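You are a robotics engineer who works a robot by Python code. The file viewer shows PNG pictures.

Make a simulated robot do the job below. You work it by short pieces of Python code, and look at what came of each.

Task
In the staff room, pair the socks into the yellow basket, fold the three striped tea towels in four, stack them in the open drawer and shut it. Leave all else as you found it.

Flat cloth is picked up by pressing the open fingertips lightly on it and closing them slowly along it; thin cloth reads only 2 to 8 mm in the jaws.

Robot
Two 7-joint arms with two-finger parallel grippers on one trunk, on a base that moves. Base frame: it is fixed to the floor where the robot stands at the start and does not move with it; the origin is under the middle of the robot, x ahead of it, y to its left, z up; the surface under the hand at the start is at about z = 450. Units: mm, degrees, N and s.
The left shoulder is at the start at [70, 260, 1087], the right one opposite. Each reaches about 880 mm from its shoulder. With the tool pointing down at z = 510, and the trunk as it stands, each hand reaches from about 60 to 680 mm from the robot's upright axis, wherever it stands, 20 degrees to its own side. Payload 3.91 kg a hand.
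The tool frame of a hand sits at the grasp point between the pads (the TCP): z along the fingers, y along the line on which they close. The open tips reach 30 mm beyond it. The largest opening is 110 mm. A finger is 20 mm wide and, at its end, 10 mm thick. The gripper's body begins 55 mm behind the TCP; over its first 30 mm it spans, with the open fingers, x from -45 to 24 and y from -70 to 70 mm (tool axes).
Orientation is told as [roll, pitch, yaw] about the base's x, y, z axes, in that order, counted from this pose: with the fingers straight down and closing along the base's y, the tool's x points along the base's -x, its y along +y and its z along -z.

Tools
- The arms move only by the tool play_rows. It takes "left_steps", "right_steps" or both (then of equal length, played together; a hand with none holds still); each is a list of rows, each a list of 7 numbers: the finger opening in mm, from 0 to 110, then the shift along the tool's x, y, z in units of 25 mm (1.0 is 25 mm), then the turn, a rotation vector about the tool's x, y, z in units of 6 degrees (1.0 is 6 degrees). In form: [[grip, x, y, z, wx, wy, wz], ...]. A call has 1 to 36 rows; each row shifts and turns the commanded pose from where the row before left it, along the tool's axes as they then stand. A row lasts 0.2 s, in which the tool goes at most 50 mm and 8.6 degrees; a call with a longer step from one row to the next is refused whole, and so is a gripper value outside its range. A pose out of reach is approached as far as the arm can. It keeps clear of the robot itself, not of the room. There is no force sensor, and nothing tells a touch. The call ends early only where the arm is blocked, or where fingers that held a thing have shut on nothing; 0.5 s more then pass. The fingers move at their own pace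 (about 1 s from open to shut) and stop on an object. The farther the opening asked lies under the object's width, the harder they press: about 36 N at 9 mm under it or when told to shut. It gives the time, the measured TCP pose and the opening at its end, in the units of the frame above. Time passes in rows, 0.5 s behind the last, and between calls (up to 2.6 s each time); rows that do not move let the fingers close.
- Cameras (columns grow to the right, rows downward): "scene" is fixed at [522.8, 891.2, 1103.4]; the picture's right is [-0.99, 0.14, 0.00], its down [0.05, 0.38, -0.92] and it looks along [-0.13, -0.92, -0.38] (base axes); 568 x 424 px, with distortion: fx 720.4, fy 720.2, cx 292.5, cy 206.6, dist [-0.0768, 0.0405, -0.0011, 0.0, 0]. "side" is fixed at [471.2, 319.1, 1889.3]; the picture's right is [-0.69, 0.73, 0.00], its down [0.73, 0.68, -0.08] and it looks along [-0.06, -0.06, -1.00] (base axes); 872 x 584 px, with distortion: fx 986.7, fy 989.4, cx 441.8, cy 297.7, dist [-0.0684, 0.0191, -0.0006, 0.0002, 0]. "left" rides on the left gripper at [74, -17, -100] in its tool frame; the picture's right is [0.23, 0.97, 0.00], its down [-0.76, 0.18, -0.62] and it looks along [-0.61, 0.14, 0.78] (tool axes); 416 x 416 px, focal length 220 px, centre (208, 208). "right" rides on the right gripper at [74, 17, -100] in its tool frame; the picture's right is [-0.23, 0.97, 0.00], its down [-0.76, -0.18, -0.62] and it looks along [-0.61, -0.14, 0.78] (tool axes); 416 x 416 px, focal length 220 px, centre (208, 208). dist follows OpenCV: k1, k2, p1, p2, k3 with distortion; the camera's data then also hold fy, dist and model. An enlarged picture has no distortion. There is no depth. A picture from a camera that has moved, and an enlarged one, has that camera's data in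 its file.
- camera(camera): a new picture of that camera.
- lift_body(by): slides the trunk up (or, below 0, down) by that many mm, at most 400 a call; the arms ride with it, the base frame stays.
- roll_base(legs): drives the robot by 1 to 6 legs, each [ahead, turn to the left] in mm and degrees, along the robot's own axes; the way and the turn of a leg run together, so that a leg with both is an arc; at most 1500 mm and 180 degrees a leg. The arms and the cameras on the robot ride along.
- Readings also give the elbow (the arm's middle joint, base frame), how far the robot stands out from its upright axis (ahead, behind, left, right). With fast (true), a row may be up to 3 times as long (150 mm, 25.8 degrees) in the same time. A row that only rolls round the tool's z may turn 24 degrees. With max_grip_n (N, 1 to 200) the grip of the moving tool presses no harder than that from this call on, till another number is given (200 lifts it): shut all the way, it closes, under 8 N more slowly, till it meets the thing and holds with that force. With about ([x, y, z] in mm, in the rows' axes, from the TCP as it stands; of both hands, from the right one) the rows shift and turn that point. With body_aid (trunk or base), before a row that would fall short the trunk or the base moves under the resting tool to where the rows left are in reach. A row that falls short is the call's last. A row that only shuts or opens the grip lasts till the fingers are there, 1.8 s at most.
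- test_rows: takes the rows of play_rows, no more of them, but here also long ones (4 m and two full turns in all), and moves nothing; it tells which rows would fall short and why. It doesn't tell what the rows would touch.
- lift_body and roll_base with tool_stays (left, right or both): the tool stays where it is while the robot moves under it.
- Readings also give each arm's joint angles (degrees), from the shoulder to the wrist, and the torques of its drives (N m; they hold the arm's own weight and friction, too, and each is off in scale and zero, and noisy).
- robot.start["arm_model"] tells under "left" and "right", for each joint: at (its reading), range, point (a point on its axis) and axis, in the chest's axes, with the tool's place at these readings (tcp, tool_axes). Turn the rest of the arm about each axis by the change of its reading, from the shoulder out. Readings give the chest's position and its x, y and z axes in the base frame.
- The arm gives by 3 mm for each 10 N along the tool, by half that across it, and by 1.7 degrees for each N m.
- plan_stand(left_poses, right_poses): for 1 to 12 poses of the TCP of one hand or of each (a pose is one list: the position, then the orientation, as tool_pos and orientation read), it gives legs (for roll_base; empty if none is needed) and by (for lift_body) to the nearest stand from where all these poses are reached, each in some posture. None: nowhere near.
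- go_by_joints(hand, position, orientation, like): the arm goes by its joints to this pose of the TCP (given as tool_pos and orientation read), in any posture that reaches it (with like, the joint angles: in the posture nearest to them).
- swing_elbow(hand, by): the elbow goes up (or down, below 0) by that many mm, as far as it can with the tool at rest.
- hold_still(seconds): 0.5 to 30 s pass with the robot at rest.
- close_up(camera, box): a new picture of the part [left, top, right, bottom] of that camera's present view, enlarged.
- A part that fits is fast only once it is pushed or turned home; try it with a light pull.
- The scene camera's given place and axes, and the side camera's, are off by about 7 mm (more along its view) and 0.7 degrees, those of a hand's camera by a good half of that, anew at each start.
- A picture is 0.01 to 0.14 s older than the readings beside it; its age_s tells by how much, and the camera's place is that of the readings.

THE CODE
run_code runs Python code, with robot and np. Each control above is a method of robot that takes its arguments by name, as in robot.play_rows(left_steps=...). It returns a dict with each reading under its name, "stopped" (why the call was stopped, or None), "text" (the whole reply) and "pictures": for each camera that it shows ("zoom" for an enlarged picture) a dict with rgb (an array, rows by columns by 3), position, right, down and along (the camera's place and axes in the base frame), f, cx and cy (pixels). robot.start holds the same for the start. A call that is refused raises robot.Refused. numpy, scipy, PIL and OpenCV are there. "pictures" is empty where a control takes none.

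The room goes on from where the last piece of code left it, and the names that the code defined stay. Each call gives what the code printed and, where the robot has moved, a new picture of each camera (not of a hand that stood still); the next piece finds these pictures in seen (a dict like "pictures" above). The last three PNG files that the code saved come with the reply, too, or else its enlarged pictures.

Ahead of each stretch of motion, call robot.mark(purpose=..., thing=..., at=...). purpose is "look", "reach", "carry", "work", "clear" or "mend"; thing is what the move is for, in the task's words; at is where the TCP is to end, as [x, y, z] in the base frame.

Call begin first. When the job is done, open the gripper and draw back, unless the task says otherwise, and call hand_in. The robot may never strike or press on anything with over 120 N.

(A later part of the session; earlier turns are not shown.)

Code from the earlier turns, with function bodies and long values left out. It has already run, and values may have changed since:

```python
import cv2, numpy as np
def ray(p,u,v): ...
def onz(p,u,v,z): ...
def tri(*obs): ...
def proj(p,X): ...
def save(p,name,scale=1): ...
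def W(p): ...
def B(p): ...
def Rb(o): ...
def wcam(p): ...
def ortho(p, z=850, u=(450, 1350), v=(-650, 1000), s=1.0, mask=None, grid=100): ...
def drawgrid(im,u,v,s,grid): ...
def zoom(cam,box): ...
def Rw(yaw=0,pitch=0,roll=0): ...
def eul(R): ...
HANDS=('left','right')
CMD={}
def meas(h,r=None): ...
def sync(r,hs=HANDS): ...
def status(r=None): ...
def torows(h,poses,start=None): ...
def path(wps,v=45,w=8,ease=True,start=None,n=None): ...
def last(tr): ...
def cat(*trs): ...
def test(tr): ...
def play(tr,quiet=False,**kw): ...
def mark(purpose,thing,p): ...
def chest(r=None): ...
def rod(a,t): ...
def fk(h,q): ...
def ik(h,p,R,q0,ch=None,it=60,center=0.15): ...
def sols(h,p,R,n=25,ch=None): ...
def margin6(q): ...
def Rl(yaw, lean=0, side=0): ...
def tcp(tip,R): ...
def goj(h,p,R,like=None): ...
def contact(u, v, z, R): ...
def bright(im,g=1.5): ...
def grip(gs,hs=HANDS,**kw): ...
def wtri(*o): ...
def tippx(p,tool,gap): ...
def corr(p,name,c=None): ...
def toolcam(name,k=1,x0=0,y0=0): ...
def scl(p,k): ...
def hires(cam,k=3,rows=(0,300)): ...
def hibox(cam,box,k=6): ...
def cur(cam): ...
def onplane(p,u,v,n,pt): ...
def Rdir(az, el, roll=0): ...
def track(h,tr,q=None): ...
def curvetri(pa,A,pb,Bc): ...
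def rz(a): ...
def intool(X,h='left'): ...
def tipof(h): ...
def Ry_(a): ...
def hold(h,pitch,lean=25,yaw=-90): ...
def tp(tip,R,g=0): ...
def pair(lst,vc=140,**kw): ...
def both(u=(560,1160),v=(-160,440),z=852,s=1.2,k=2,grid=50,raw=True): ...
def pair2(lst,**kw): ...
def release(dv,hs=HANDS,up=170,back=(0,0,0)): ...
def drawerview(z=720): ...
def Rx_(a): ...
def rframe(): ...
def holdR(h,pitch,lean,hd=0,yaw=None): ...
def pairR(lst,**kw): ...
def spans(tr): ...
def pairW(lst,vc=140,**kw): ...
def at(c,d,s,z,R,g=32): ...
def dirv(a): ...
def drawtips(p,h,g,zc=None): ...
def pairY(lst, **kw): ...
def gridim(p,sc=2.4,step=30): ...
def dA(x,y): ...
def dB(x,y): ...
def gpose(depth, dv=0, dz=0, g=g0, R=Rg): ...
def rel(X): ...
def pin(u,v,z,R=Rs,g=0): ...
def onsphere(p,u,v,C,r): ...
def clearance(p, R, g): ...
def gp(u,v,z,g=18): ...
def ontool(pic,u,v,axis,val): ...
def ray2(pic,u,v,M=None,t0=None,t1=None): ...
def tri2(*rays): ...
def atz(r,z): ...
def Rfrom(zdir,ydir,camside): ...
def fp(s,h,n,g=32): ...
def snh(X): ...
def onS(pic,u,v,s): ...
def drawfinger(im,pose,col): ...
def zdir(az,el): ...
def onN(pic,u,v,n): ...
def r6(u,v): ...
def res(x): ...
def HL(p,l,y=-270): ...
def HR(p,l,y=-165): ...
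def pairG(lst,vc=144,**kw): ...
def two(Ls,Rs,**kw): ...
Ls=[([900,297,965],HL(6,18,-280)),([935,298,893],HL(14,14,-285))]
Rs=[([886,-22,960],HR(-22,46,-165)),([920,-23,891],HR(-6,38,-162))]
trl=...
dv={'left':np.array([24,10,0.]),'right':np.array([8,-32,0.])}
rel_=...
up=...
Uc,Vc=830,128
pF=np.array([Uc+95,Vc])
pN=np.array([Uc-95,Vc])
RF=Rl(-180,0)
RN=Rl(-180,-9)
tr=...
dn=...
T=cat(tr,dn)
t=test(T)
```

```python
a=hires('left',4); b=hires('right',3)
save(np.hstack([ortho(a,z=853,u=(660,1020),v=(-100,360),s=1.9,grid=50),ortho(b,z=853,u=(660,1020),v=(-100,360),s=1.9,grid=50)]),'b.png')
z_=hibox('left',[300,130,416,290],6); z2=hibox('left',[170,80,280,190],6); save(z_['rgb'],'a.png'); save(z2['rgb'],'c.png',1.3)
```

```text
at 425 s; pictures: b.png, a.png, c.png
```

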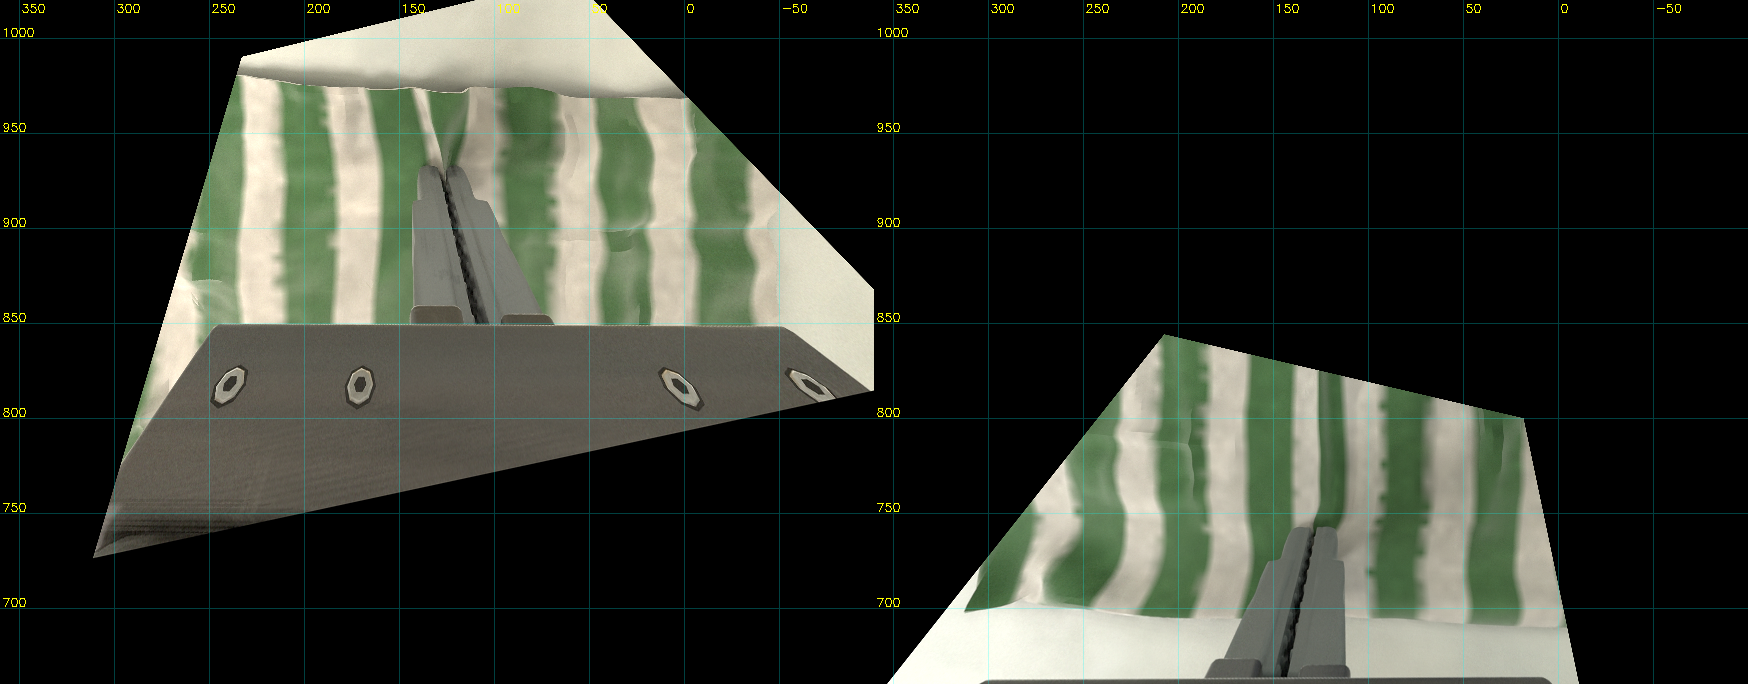

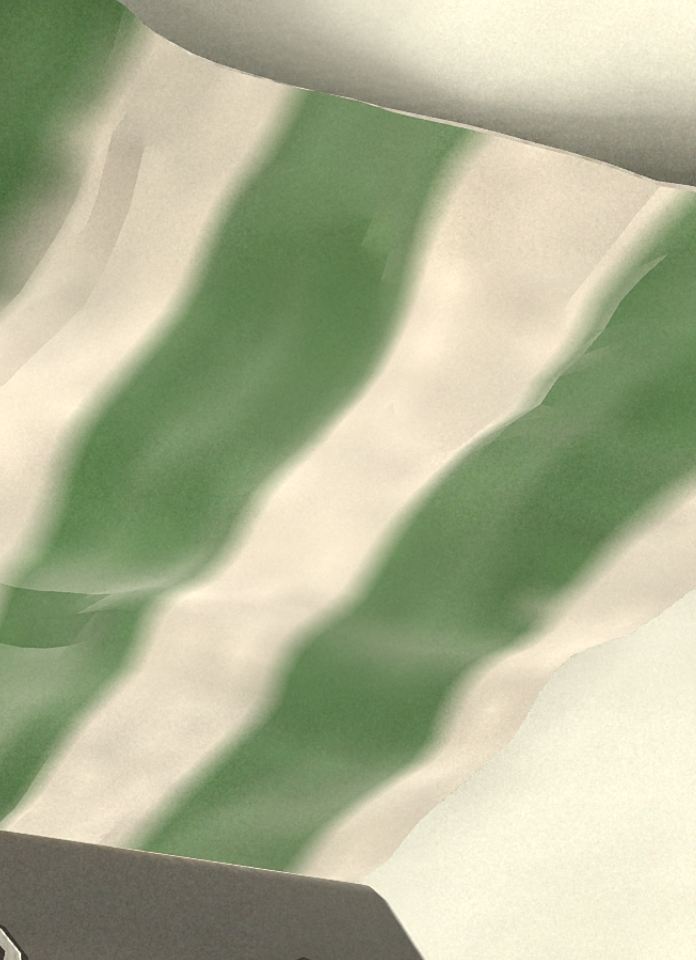

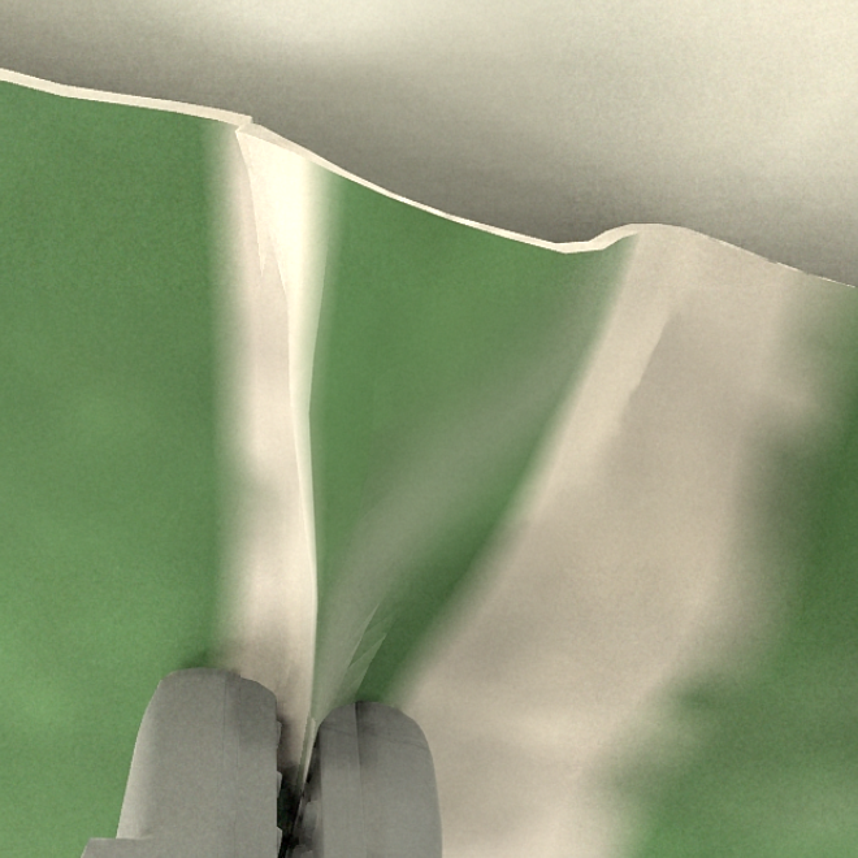

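```python
tr=pair2([([Uc,Vc,879],0,95,0,9,0)],v=12,w=6)
mark('work','green striped tea towel',[Uc+95,Vc,1105]); play(tr)
a=hires('left',4); b=hires('right',3)
save(np.hstack([ortho(a,z=853,u=(660,1020),v=(-100,360),s=1.9,grid=50),ortho(b,z=853,u=(660,1020),v=(-100,360),s=1.9,grid=50)]),'b.png')
save(a['rgb'],'a.png',0.8)
```

```text
left pos [923.1 127.4 910. ] ypr [179.9   0.1   0.1] gap 2.1 err [-1.9 -0.6  1. ] q [75.8, -11.1, -116.4, 51.8, -62.9, 2.9, -23.5]
right pos [728.7 128.1 909.4] ypr [-179.7    9.2   -0.2] gap 2.1 err [-1.6  0.1  0.8] q [74.9, -6.5, -121.5, 105.7, -68.7, -30.9, 23.1]
t 425.9 stopped None
at 426 s; pictures: scene, right, left, side, b.png, a.png
```

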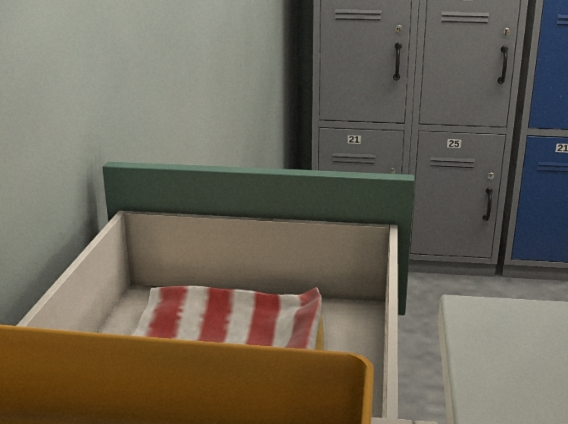

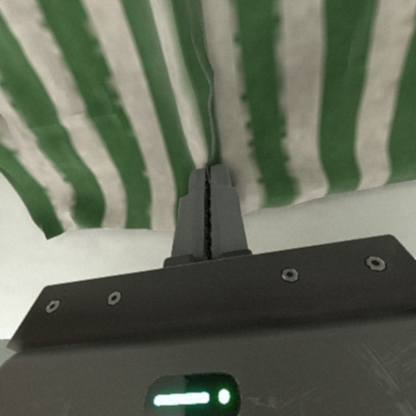

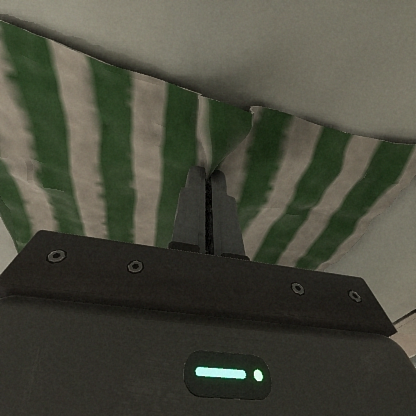

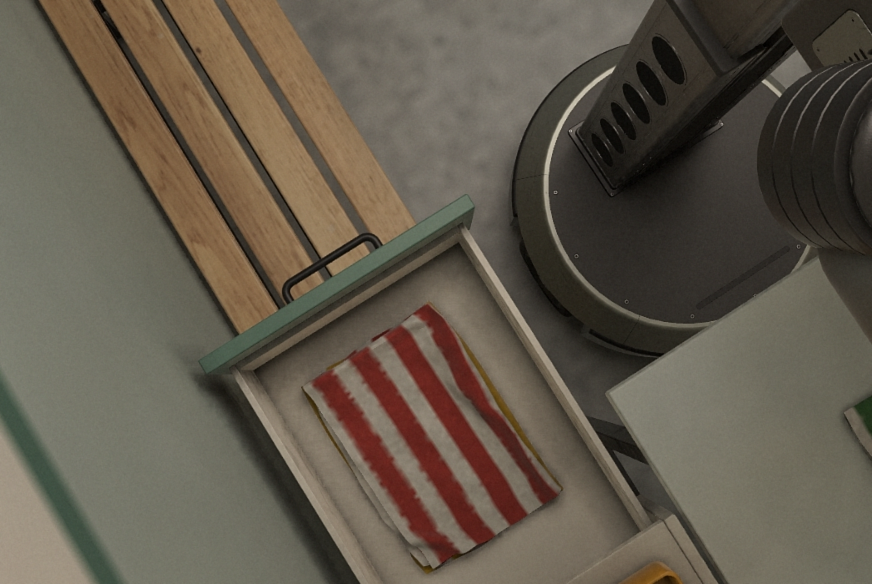

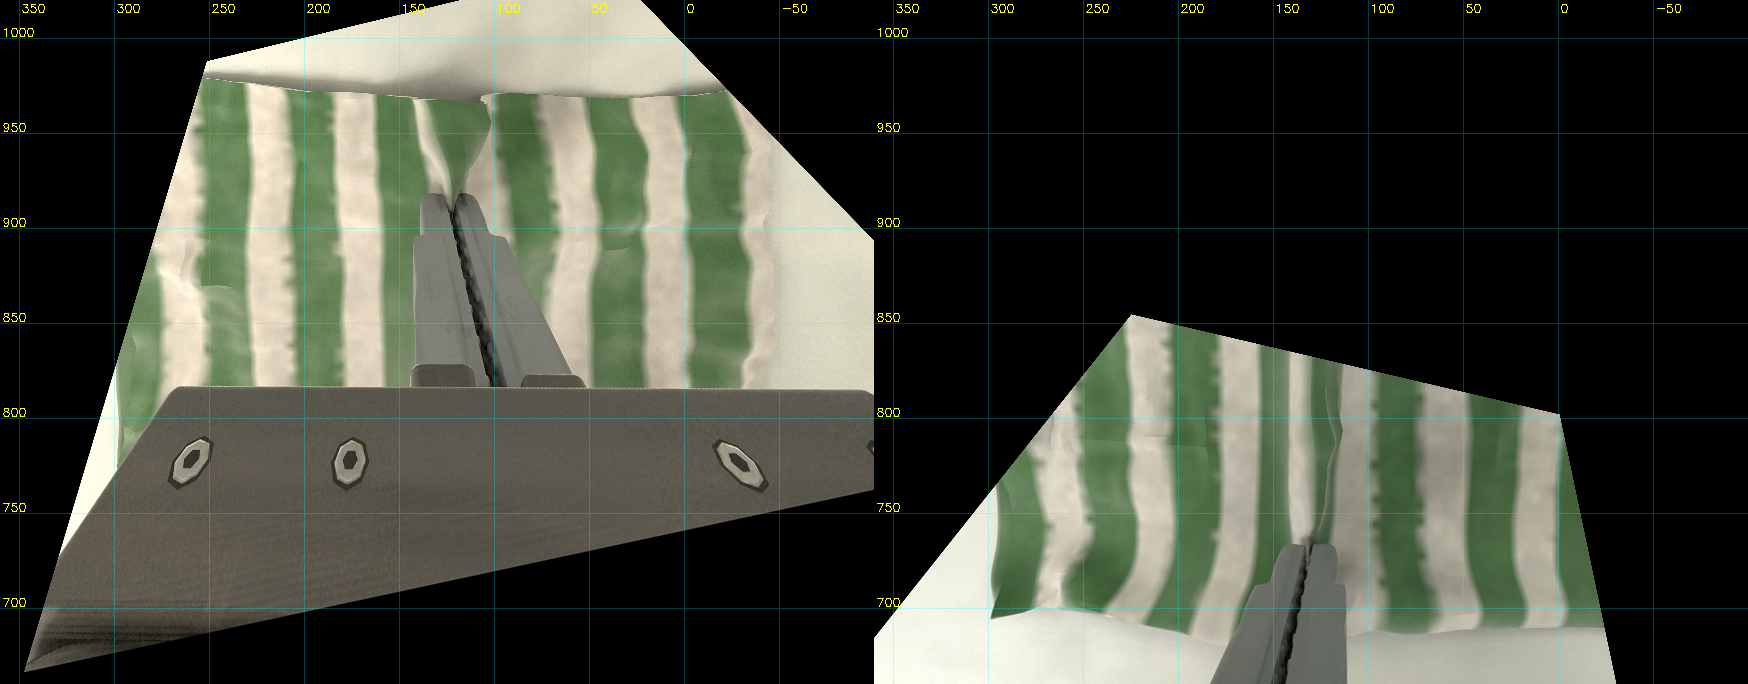

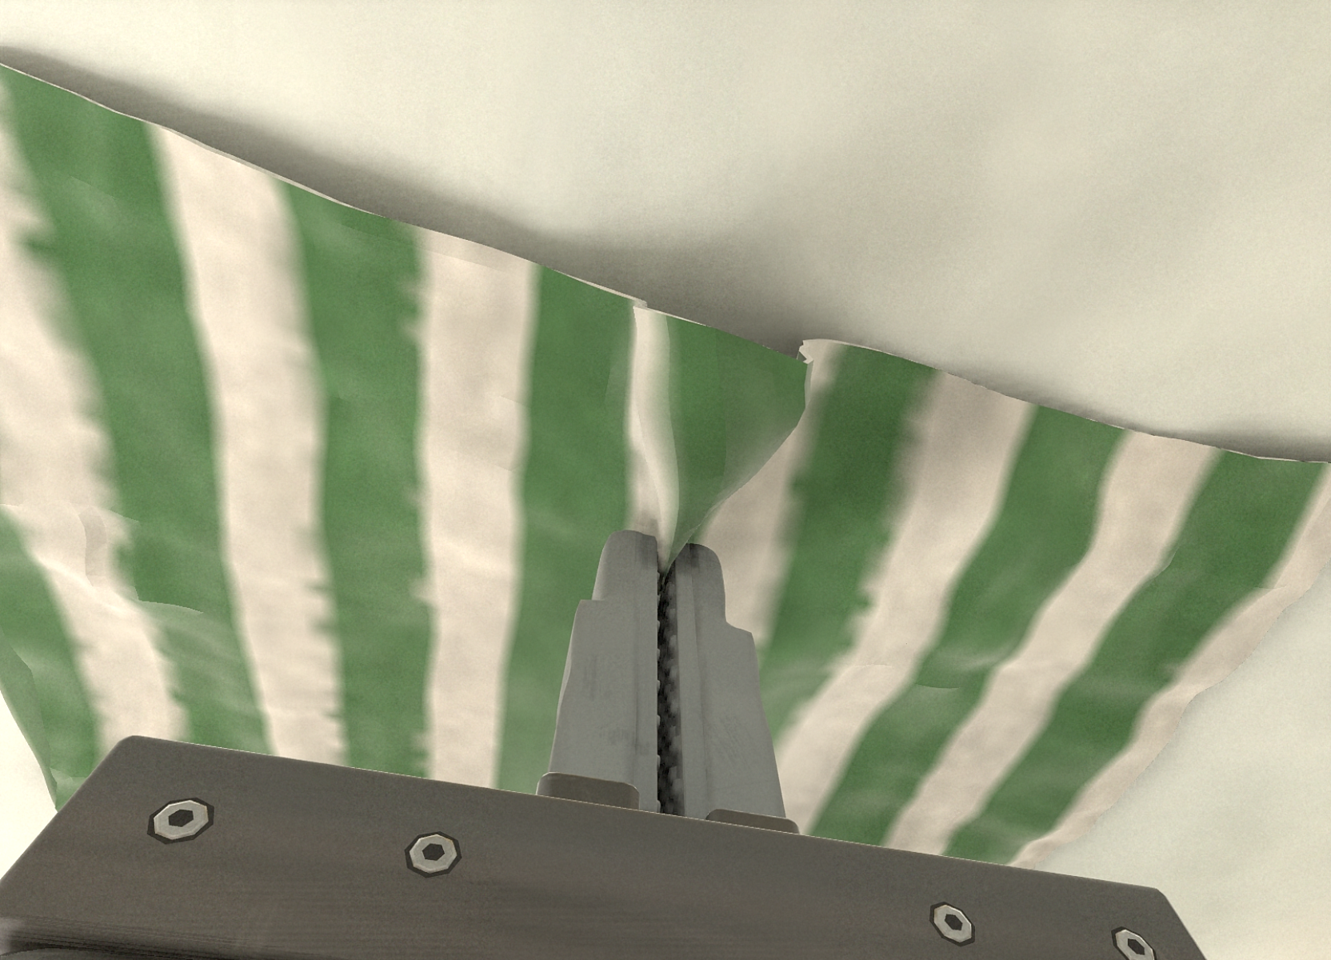

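```python
tr=pair2([([Uc,Vc,950],1,95,4,9,0)],v=20,w=6); play(tr)
a=hires('left',3); b=hires('right',2)
save(a['rgb'],'a.png'); save(b['rgb'],'b.png')
```

```text
left pos [925.9 130.1 980.8] ypr [-179.    -4.     0.2] gap 2.1 err [-1.2  0.4  0.9] q [82.8, -9.0, -111.2, 56.9, -70.5, 8.5, -21.2]
right pos [729.7 126.1 980.6] ypr [-178.8    8.8   -0.3] gap 2.1 err [-0.6 -0.2  1. ] q [85.9, -7.7, -119.1, 116.1, -70.2, -23.6, 32.1]
t 427.5 stopped None
at 428 s; pictures: scene, right, left, side, a.png, b.png
```

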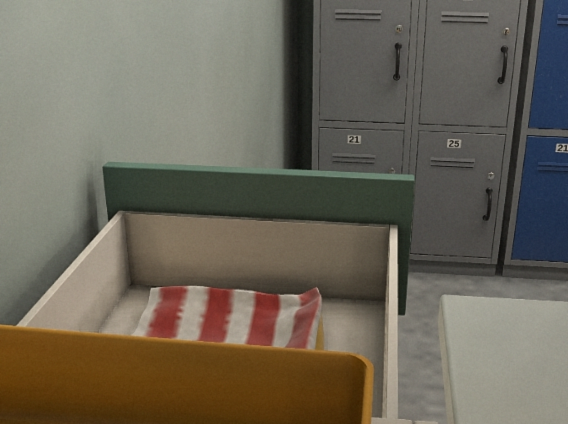

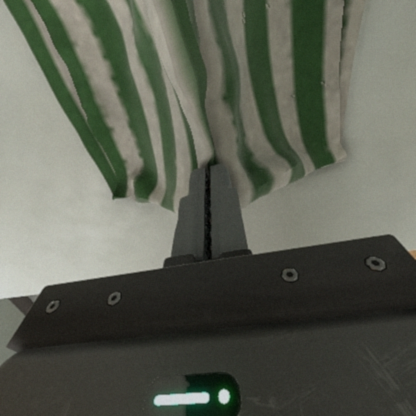

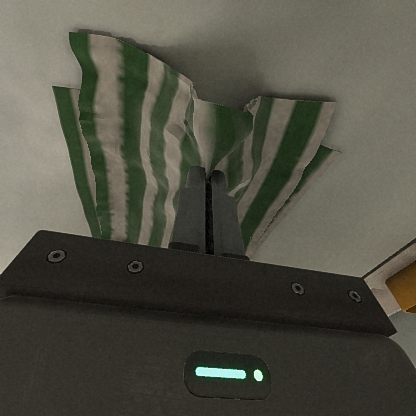

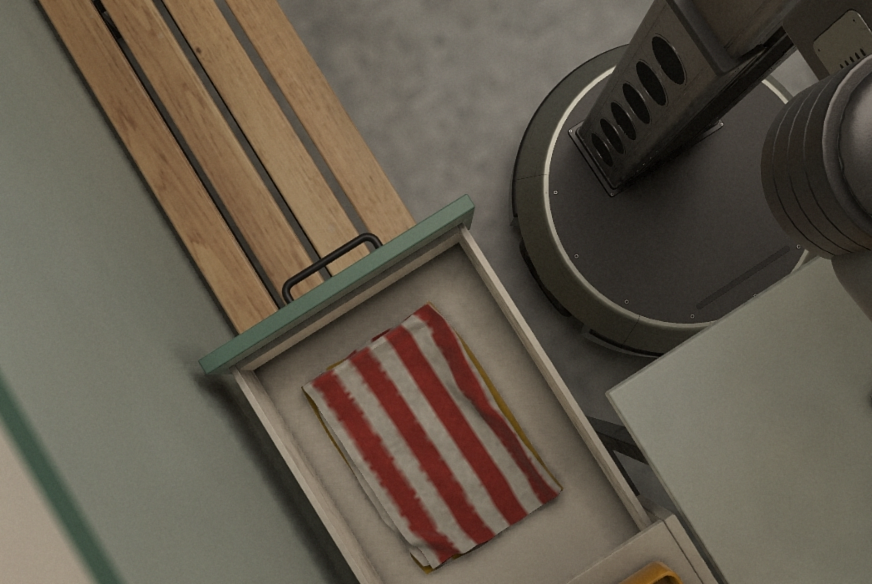

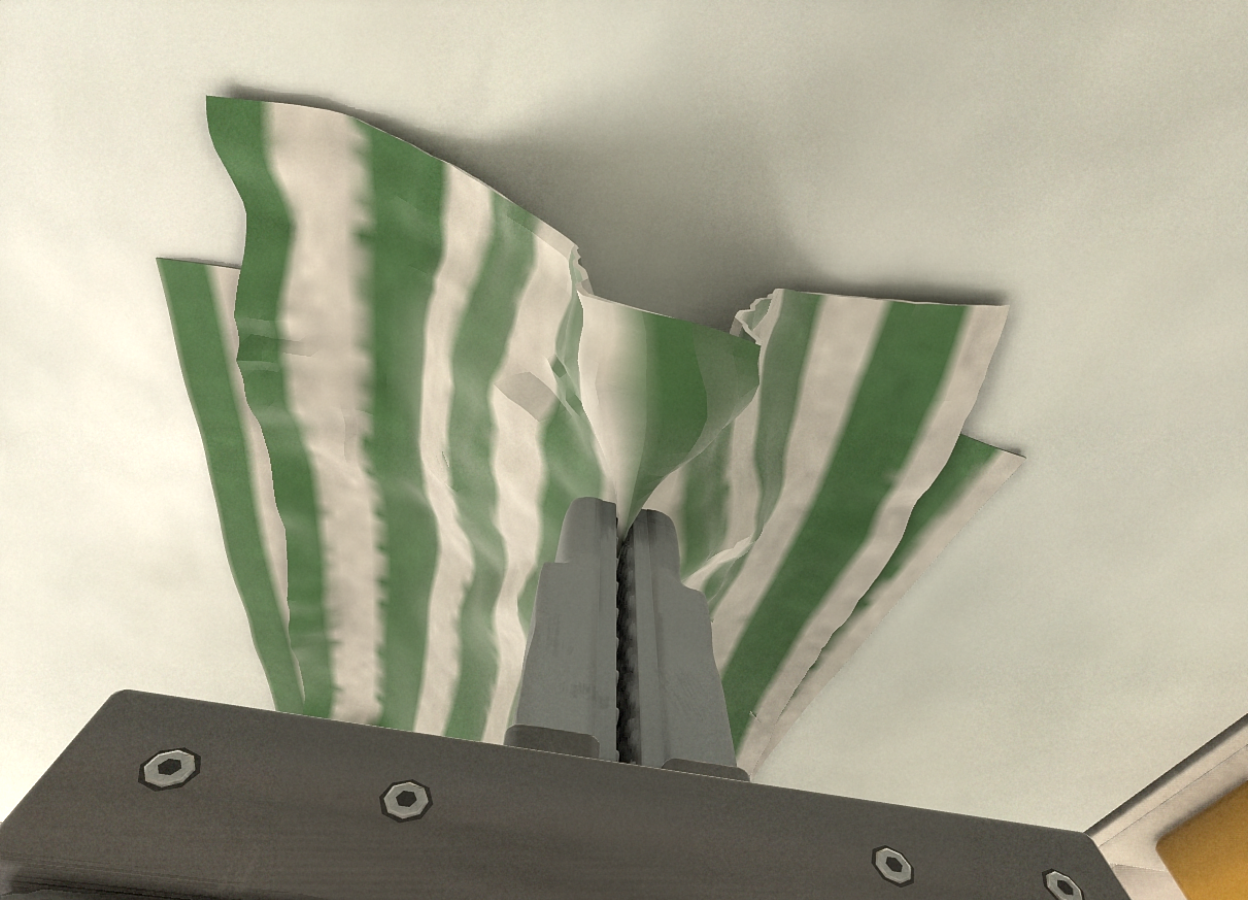

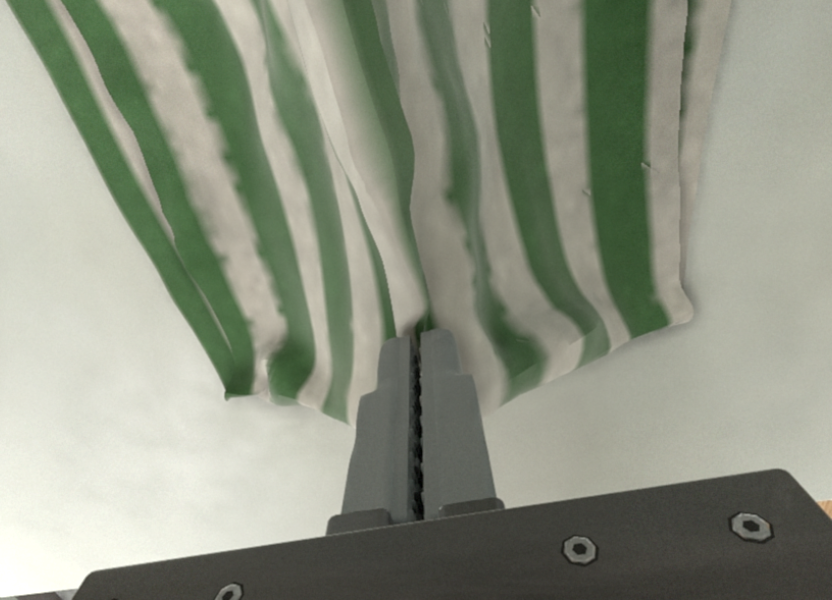

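```python
save(np.hstack([ortho(a,z=852,u=(660,1020),v=(-60,320),s=2.2,grid=20),ortho(b,z=852,u=(660,1020),v=(-60,320),s=2.2,grid=20)]),'b.png')
for n,uv in (('topL',(206,96)),('topR',(1008,305)),('botL',(157,258)),('botR',(1025,457))): print(n,W(onz(a,*uv,852)).round(1))
```

```text
topL [966.9 253.9 852. ]
topR [975.4  15.9 852. ]
botL [921.7 274.5 852. ]
botR [931.  -23.6 852. ]
at 428 s; pictures: b.png
```

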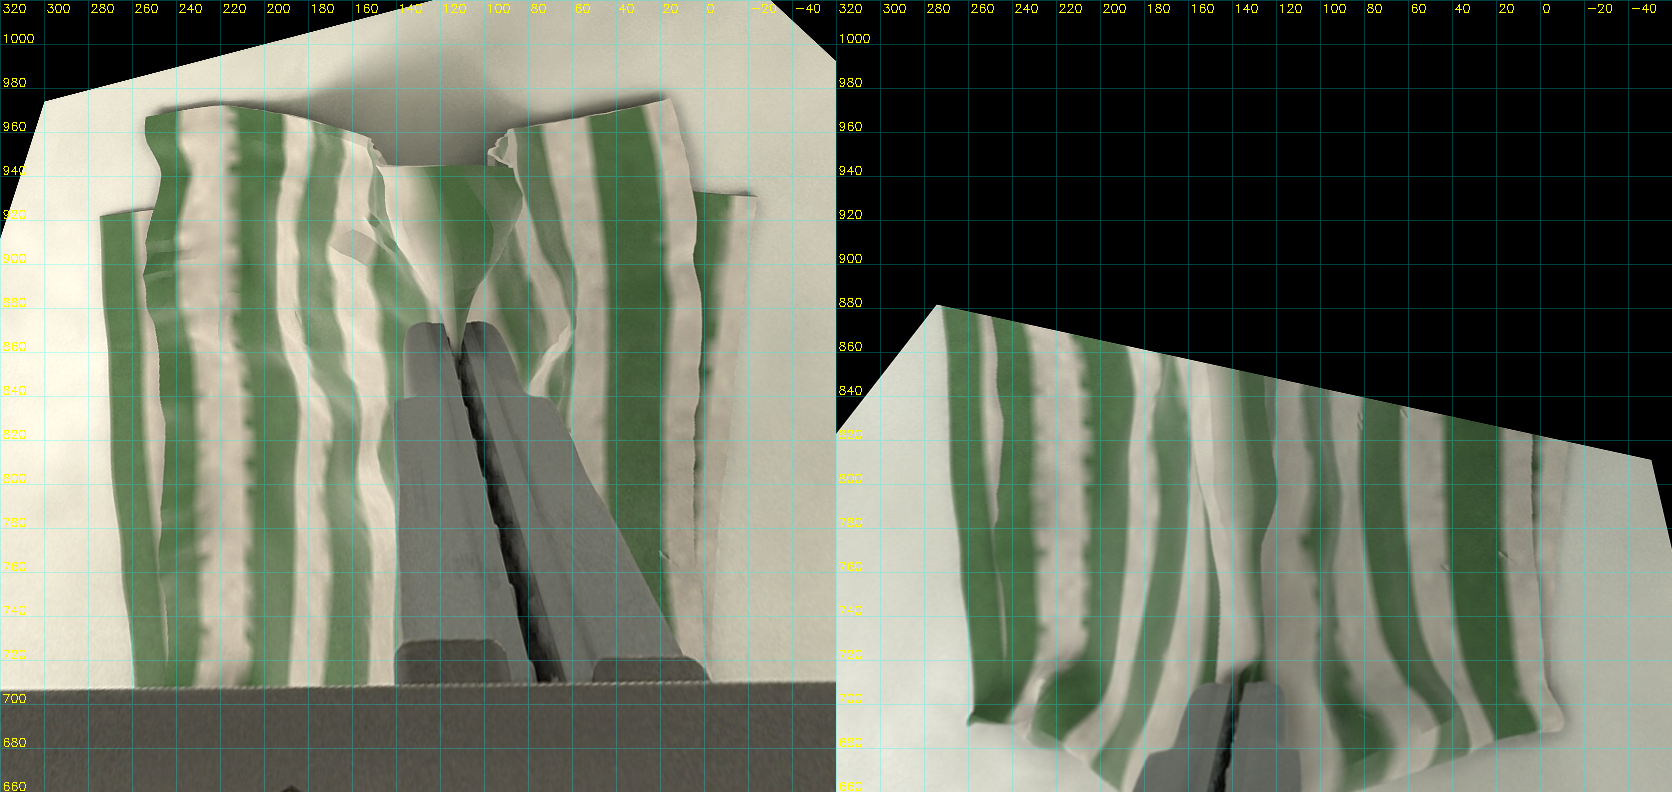

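```python
tr=pair2([([Uc+2,Vc,866],0,95,0,9,0)],v=12,w=6)
mark('mend','green striped tea towel',tr['left'][-1][0]); play(tr)
a=hires('left',3); b=hires('right',3)
save(np.hstack([a['rgb'],b['rgb']]),'a.png',0.7)
save(np.hstack([ortho(a,z=853,u=(660,1020),v=(-80,340),s=2,grid=50),ortho(b,z=853,u=(660,1020),v=(-80,340),s=2,grid=50)]),'b.png')
```

```text
left pos [925.6 127.6 896.8] ypr [180.   -0.2   0.2] gap 2.1 err [-1.4 -0.4  0.8] q [73.9, -12.3, -117.3, 47.3, -61.9, 3.9, -26.0]
right pos [730.7 127.7 896.5] ypr [-179.8    9.2   -0.2] gap 2.1 err [-1.6 -0.3  0.9] q [74.5, -7.1, -124.3, 103.5, -65.1, -30.9, 21.2]
t 430.0 stopped None
at 430 s; pictures: scene, right, left, side, a.png, b.png
```

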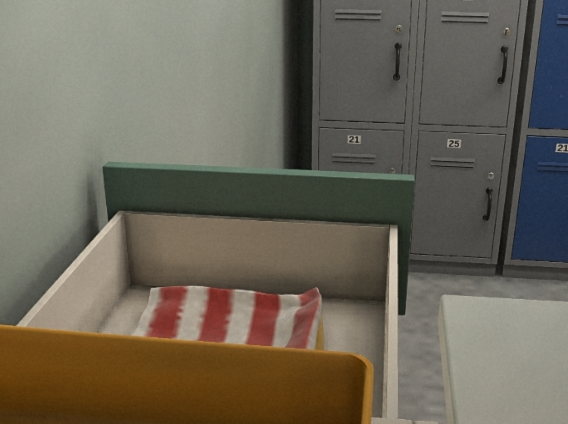

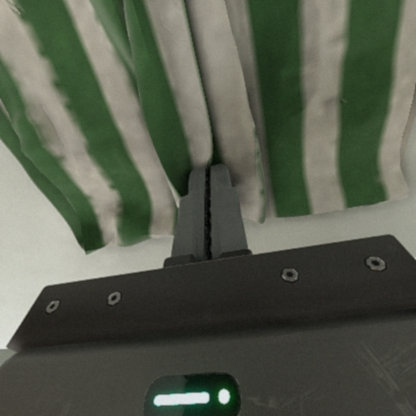

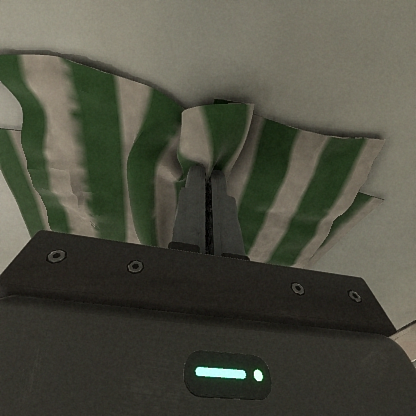

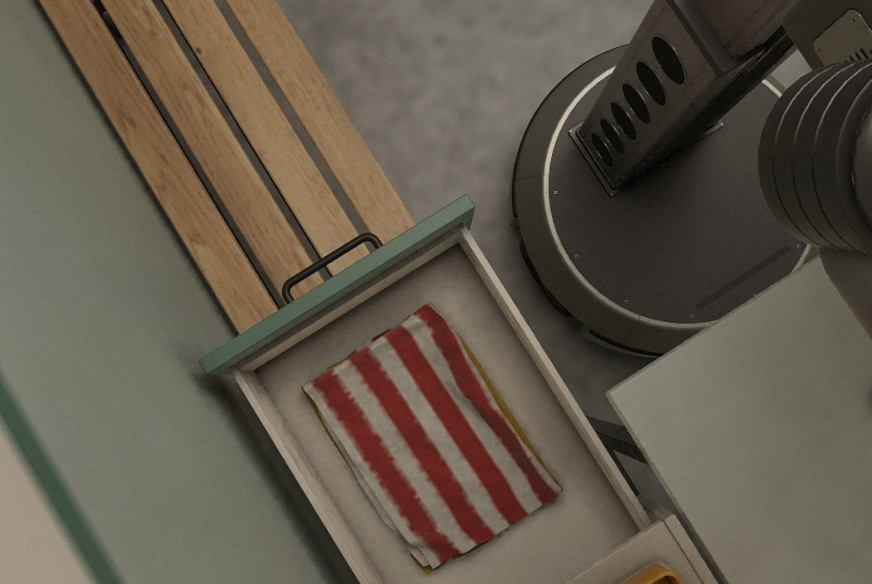

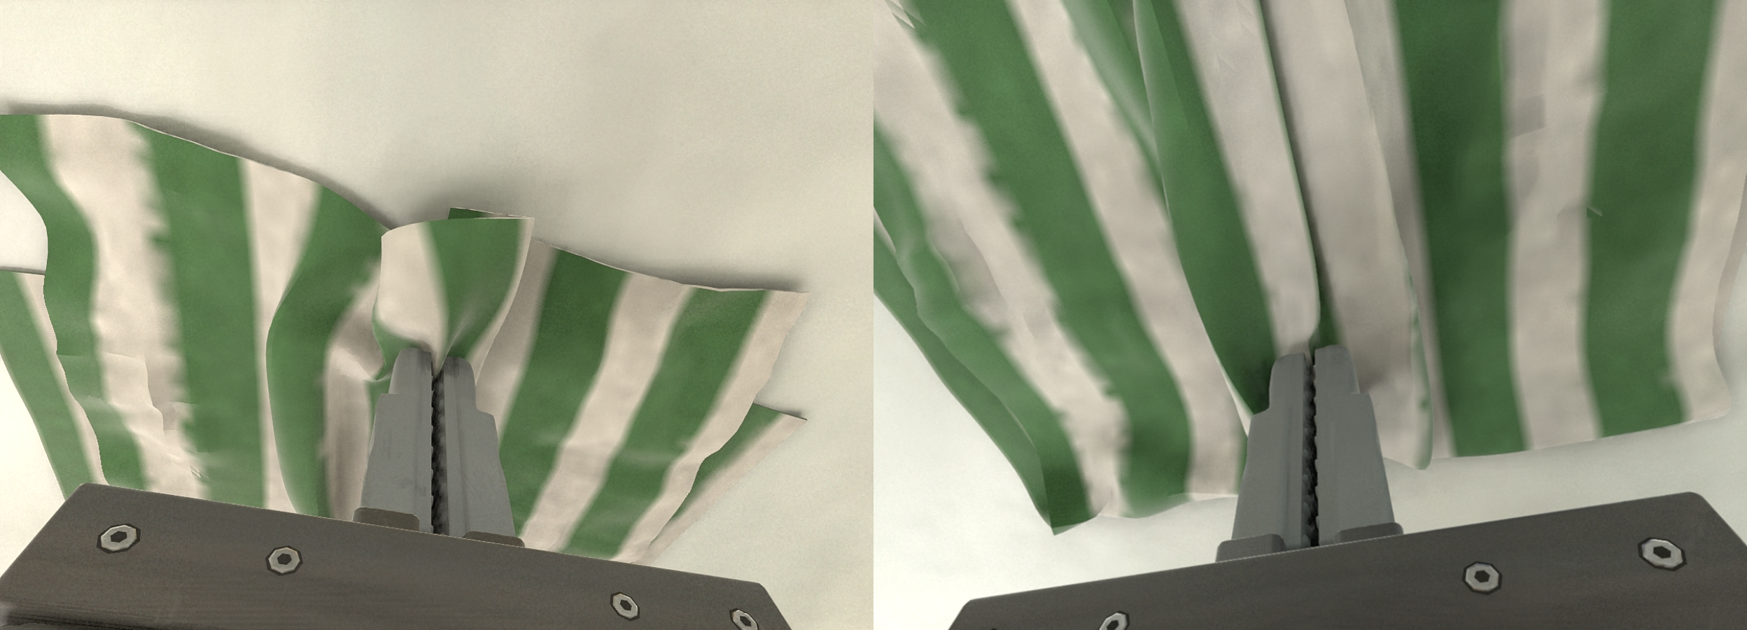

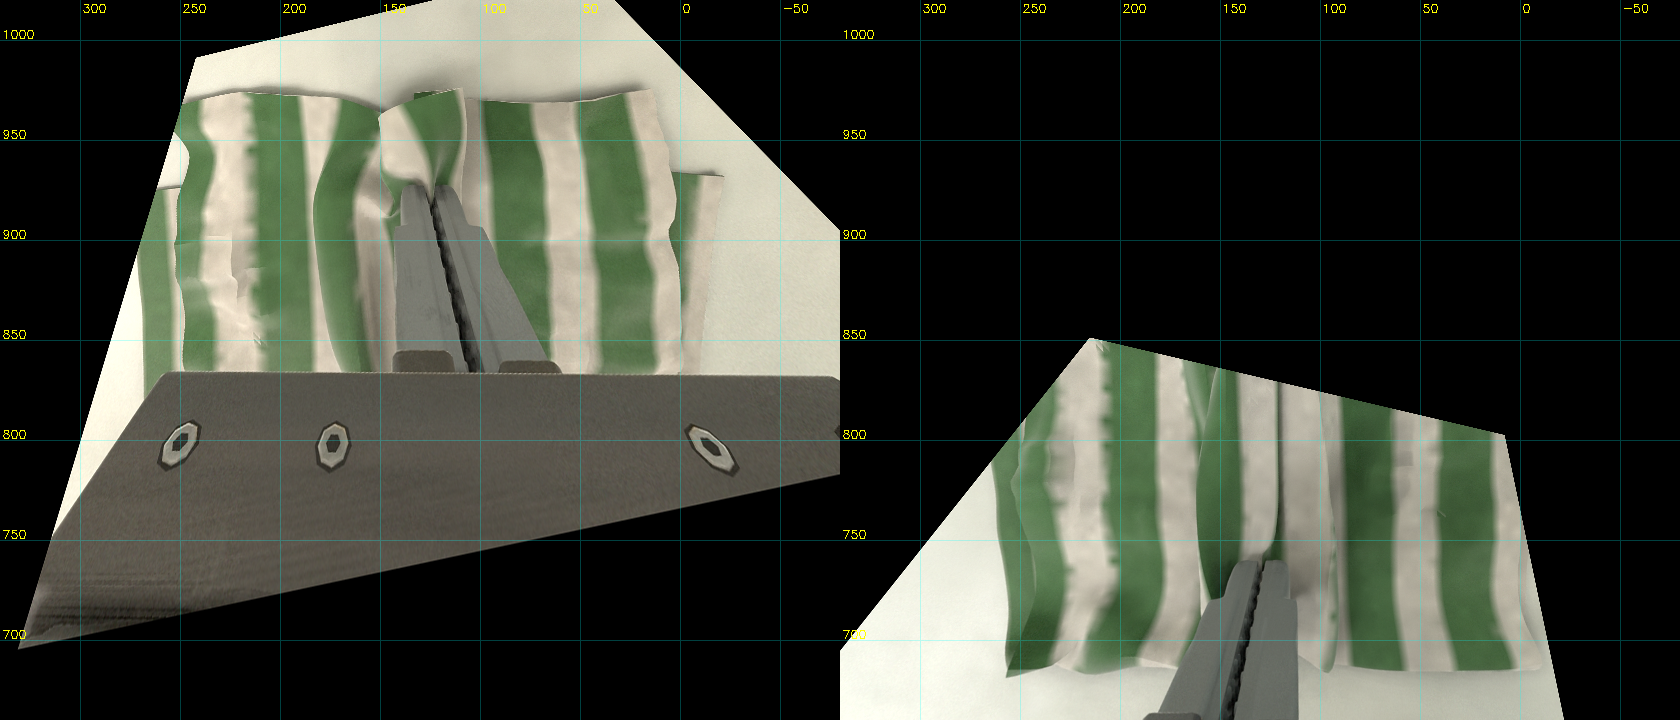

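```python
cL=np.array([967.,254]); cR=np.array([975.4,15.5]); dL=dirv(236)[:2]; dR=dirv(124)[:2]
RLd=Rl(-214,-4); RRd=Rl(-146,-4)
op={h:[(CMD[h][0]+[0,0,dz],CMD[h][1],g) for dz,g in ((0,14),(2,22),(10,24))] for h in HANDS}
go=path({'left':[(op['left'][-1][0]+[0,8,40],None,24),at(cL,dL,37,912,RLd,40),at(cL,dL,37,868,RLd,40)],
         'right':[(op['right'][-1][0]+[6,-8,40],None,24),(contact(915,35,915,RRd),RRd,40),at(cR,dR,37,868,RRd,40)]},v=[22,42,22],start=last(op))
T=cat(op,go); t=test(cat(T,{'left':[at(cL,dL,37,848.7,RLd,40)],'right':[at(cR,dR,37,848.7,RRd,40)]}))
if 'every row' in t['text']:
    mark('mend','green striped tea towel',go['left'][-1][0]); play(T)
    a=hires('left',3); b=hires('right',3)
    save(np.hstack([drawtips(a,'left',40,852),drawtips(b,'right',40,852)]),'a.png',0.75)
```

```text
TEST n=16: every row is in reach
left pos [942.6 224.  898.9] ypr [146.3   3.9   0.3] gap 40.2 err [-2.  -0.5  0.3] q [79.9, 2.9, -124.2, 67.5, -50.7, 1.1, -55.2]
right pos [952.   46.6 898.5] ypr [-145.6    4.2   -0.2] gap 39.9 err [-1.   1.6 -0.1] q [80.1, 4.2, -124.9, 66.8, -49.8, 1.8, -56.9]
t 433.9 stopped None
at 434 s; pictures: scene, right, left, side, a.png
```

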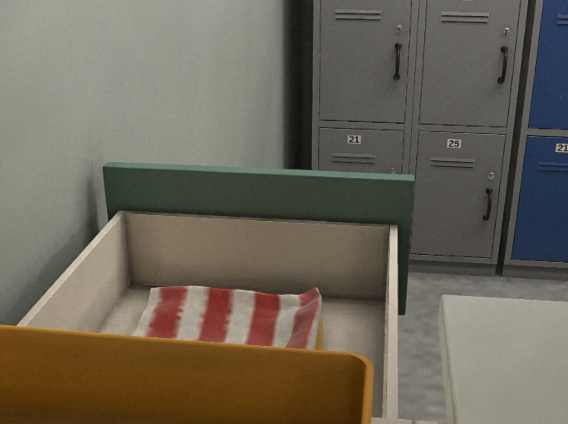

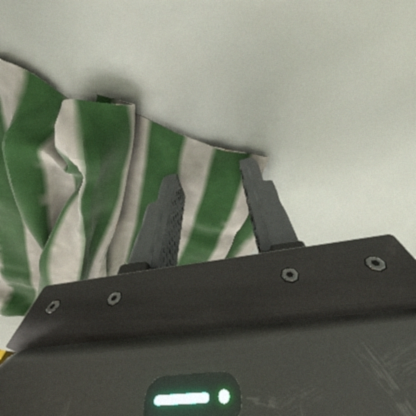

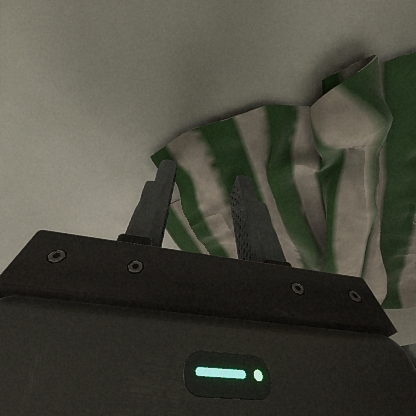

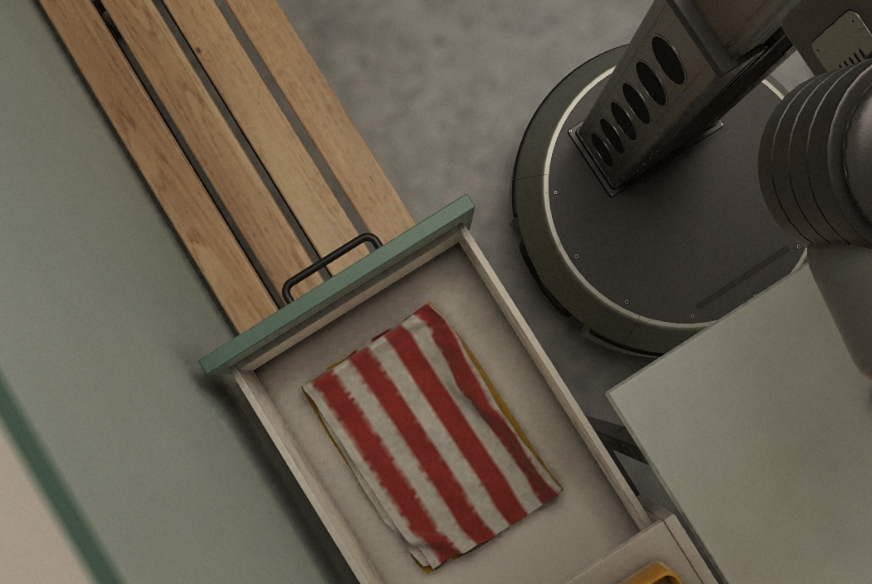

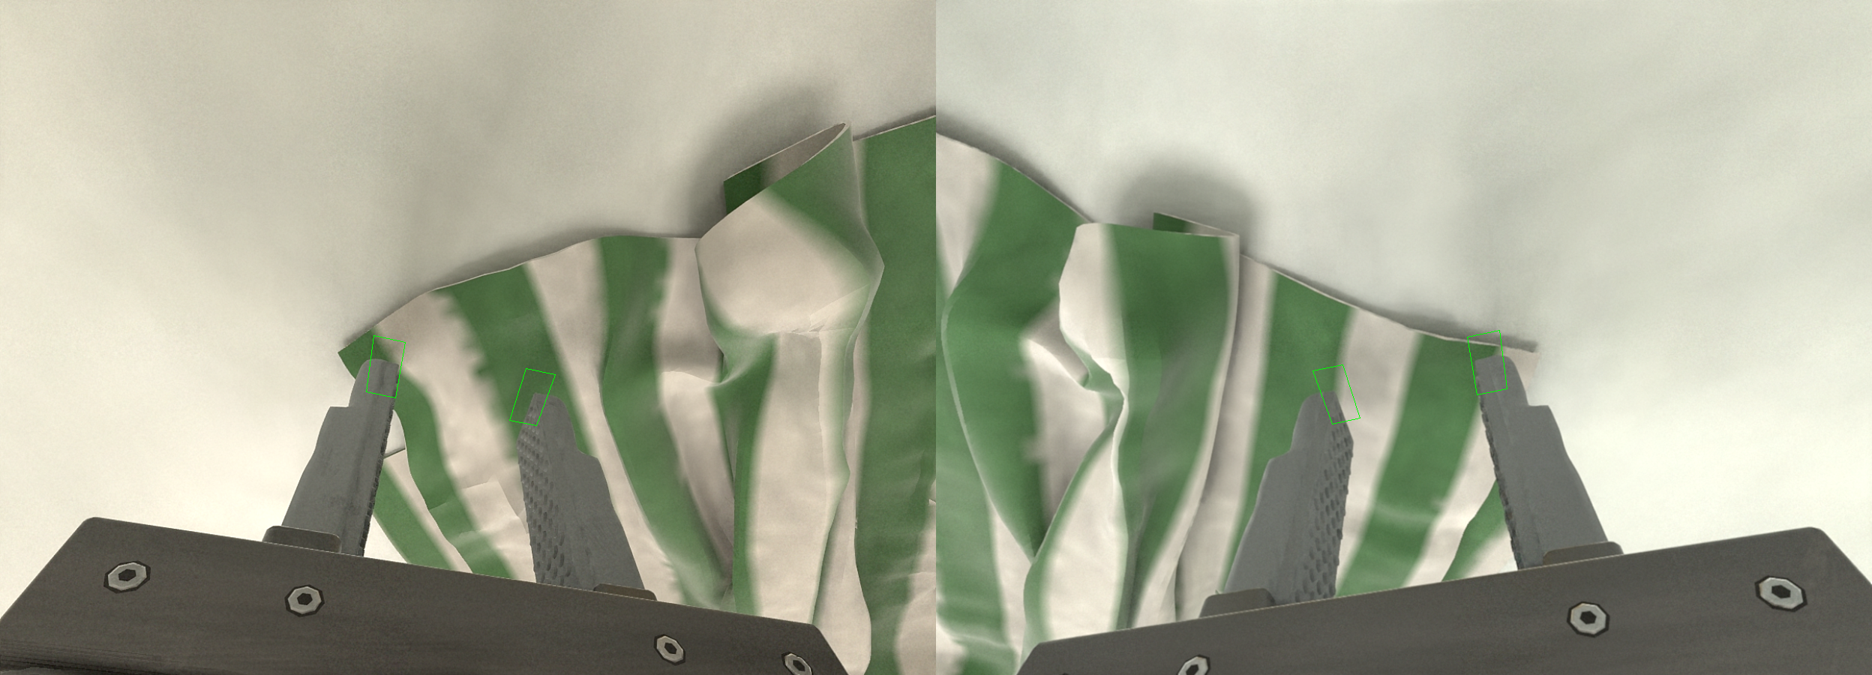

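```python
import linecache,inspect
status()
```

```text
left pos [942.6 224.  898.9] ypr [146.3   3.9   0.3] gap 40.2 err [-2.  -0.5  0.3] q [79.9, 2.9, -124.2, 67.5, -50.7, 1.1, -55.2]
right pos [952.   46.6 898.5] ypr [-145.6    4.2   -0.2] gap 39.9 err [-1.   1.6 -0.1] q [80.1, 4.2, -124.9, 66.8, -49.8, 1.8, -56.9]
t 433.9 stopped None
at 434 s; pictures: none, as the robot has not moved
```

```python
rows=[(858,40),(851.5,40),(848.7,40),(848.7,40),(848.7,28),(848.7,16),(848.7,0),(848.7,0)]
tr={'left':[at(cL,dL,37,z,RLd,g) for z,g in rows],'right':[at(cR,dR,37,z,RRd,g) for z,g in rows]}
mark('reach','green striped tea towel',tr['left'][-1][0])
r=play(tr)
print(tipof('left'),tipof('right'))
a,b=both(u=(760,1060),v=(-40,320),s=2)
```

```text
left pos [942.7 223.8 882.7] ypr [146.    4.    0.4] gap 2.4 err [-1.8 -0.7  3.4] q [77.8, 1.9, -125.0, 64.0, -49.4, 1.6, -57.0]
right pos [951.6  46.9 882.6] ypr [-145.5    4.3   -0.2] gap 1.8 err [-1.4  1.9  3.3] q [78.1, 3.3, -125.6, 63.6, -48.5, 2.2, -58.4]
t 437.6 stopped None
[946.3 223.3 849.4] [954.7  46.2 849.4]
at 438 s; pictures: scene, right, left, side, a.png, b.png
```

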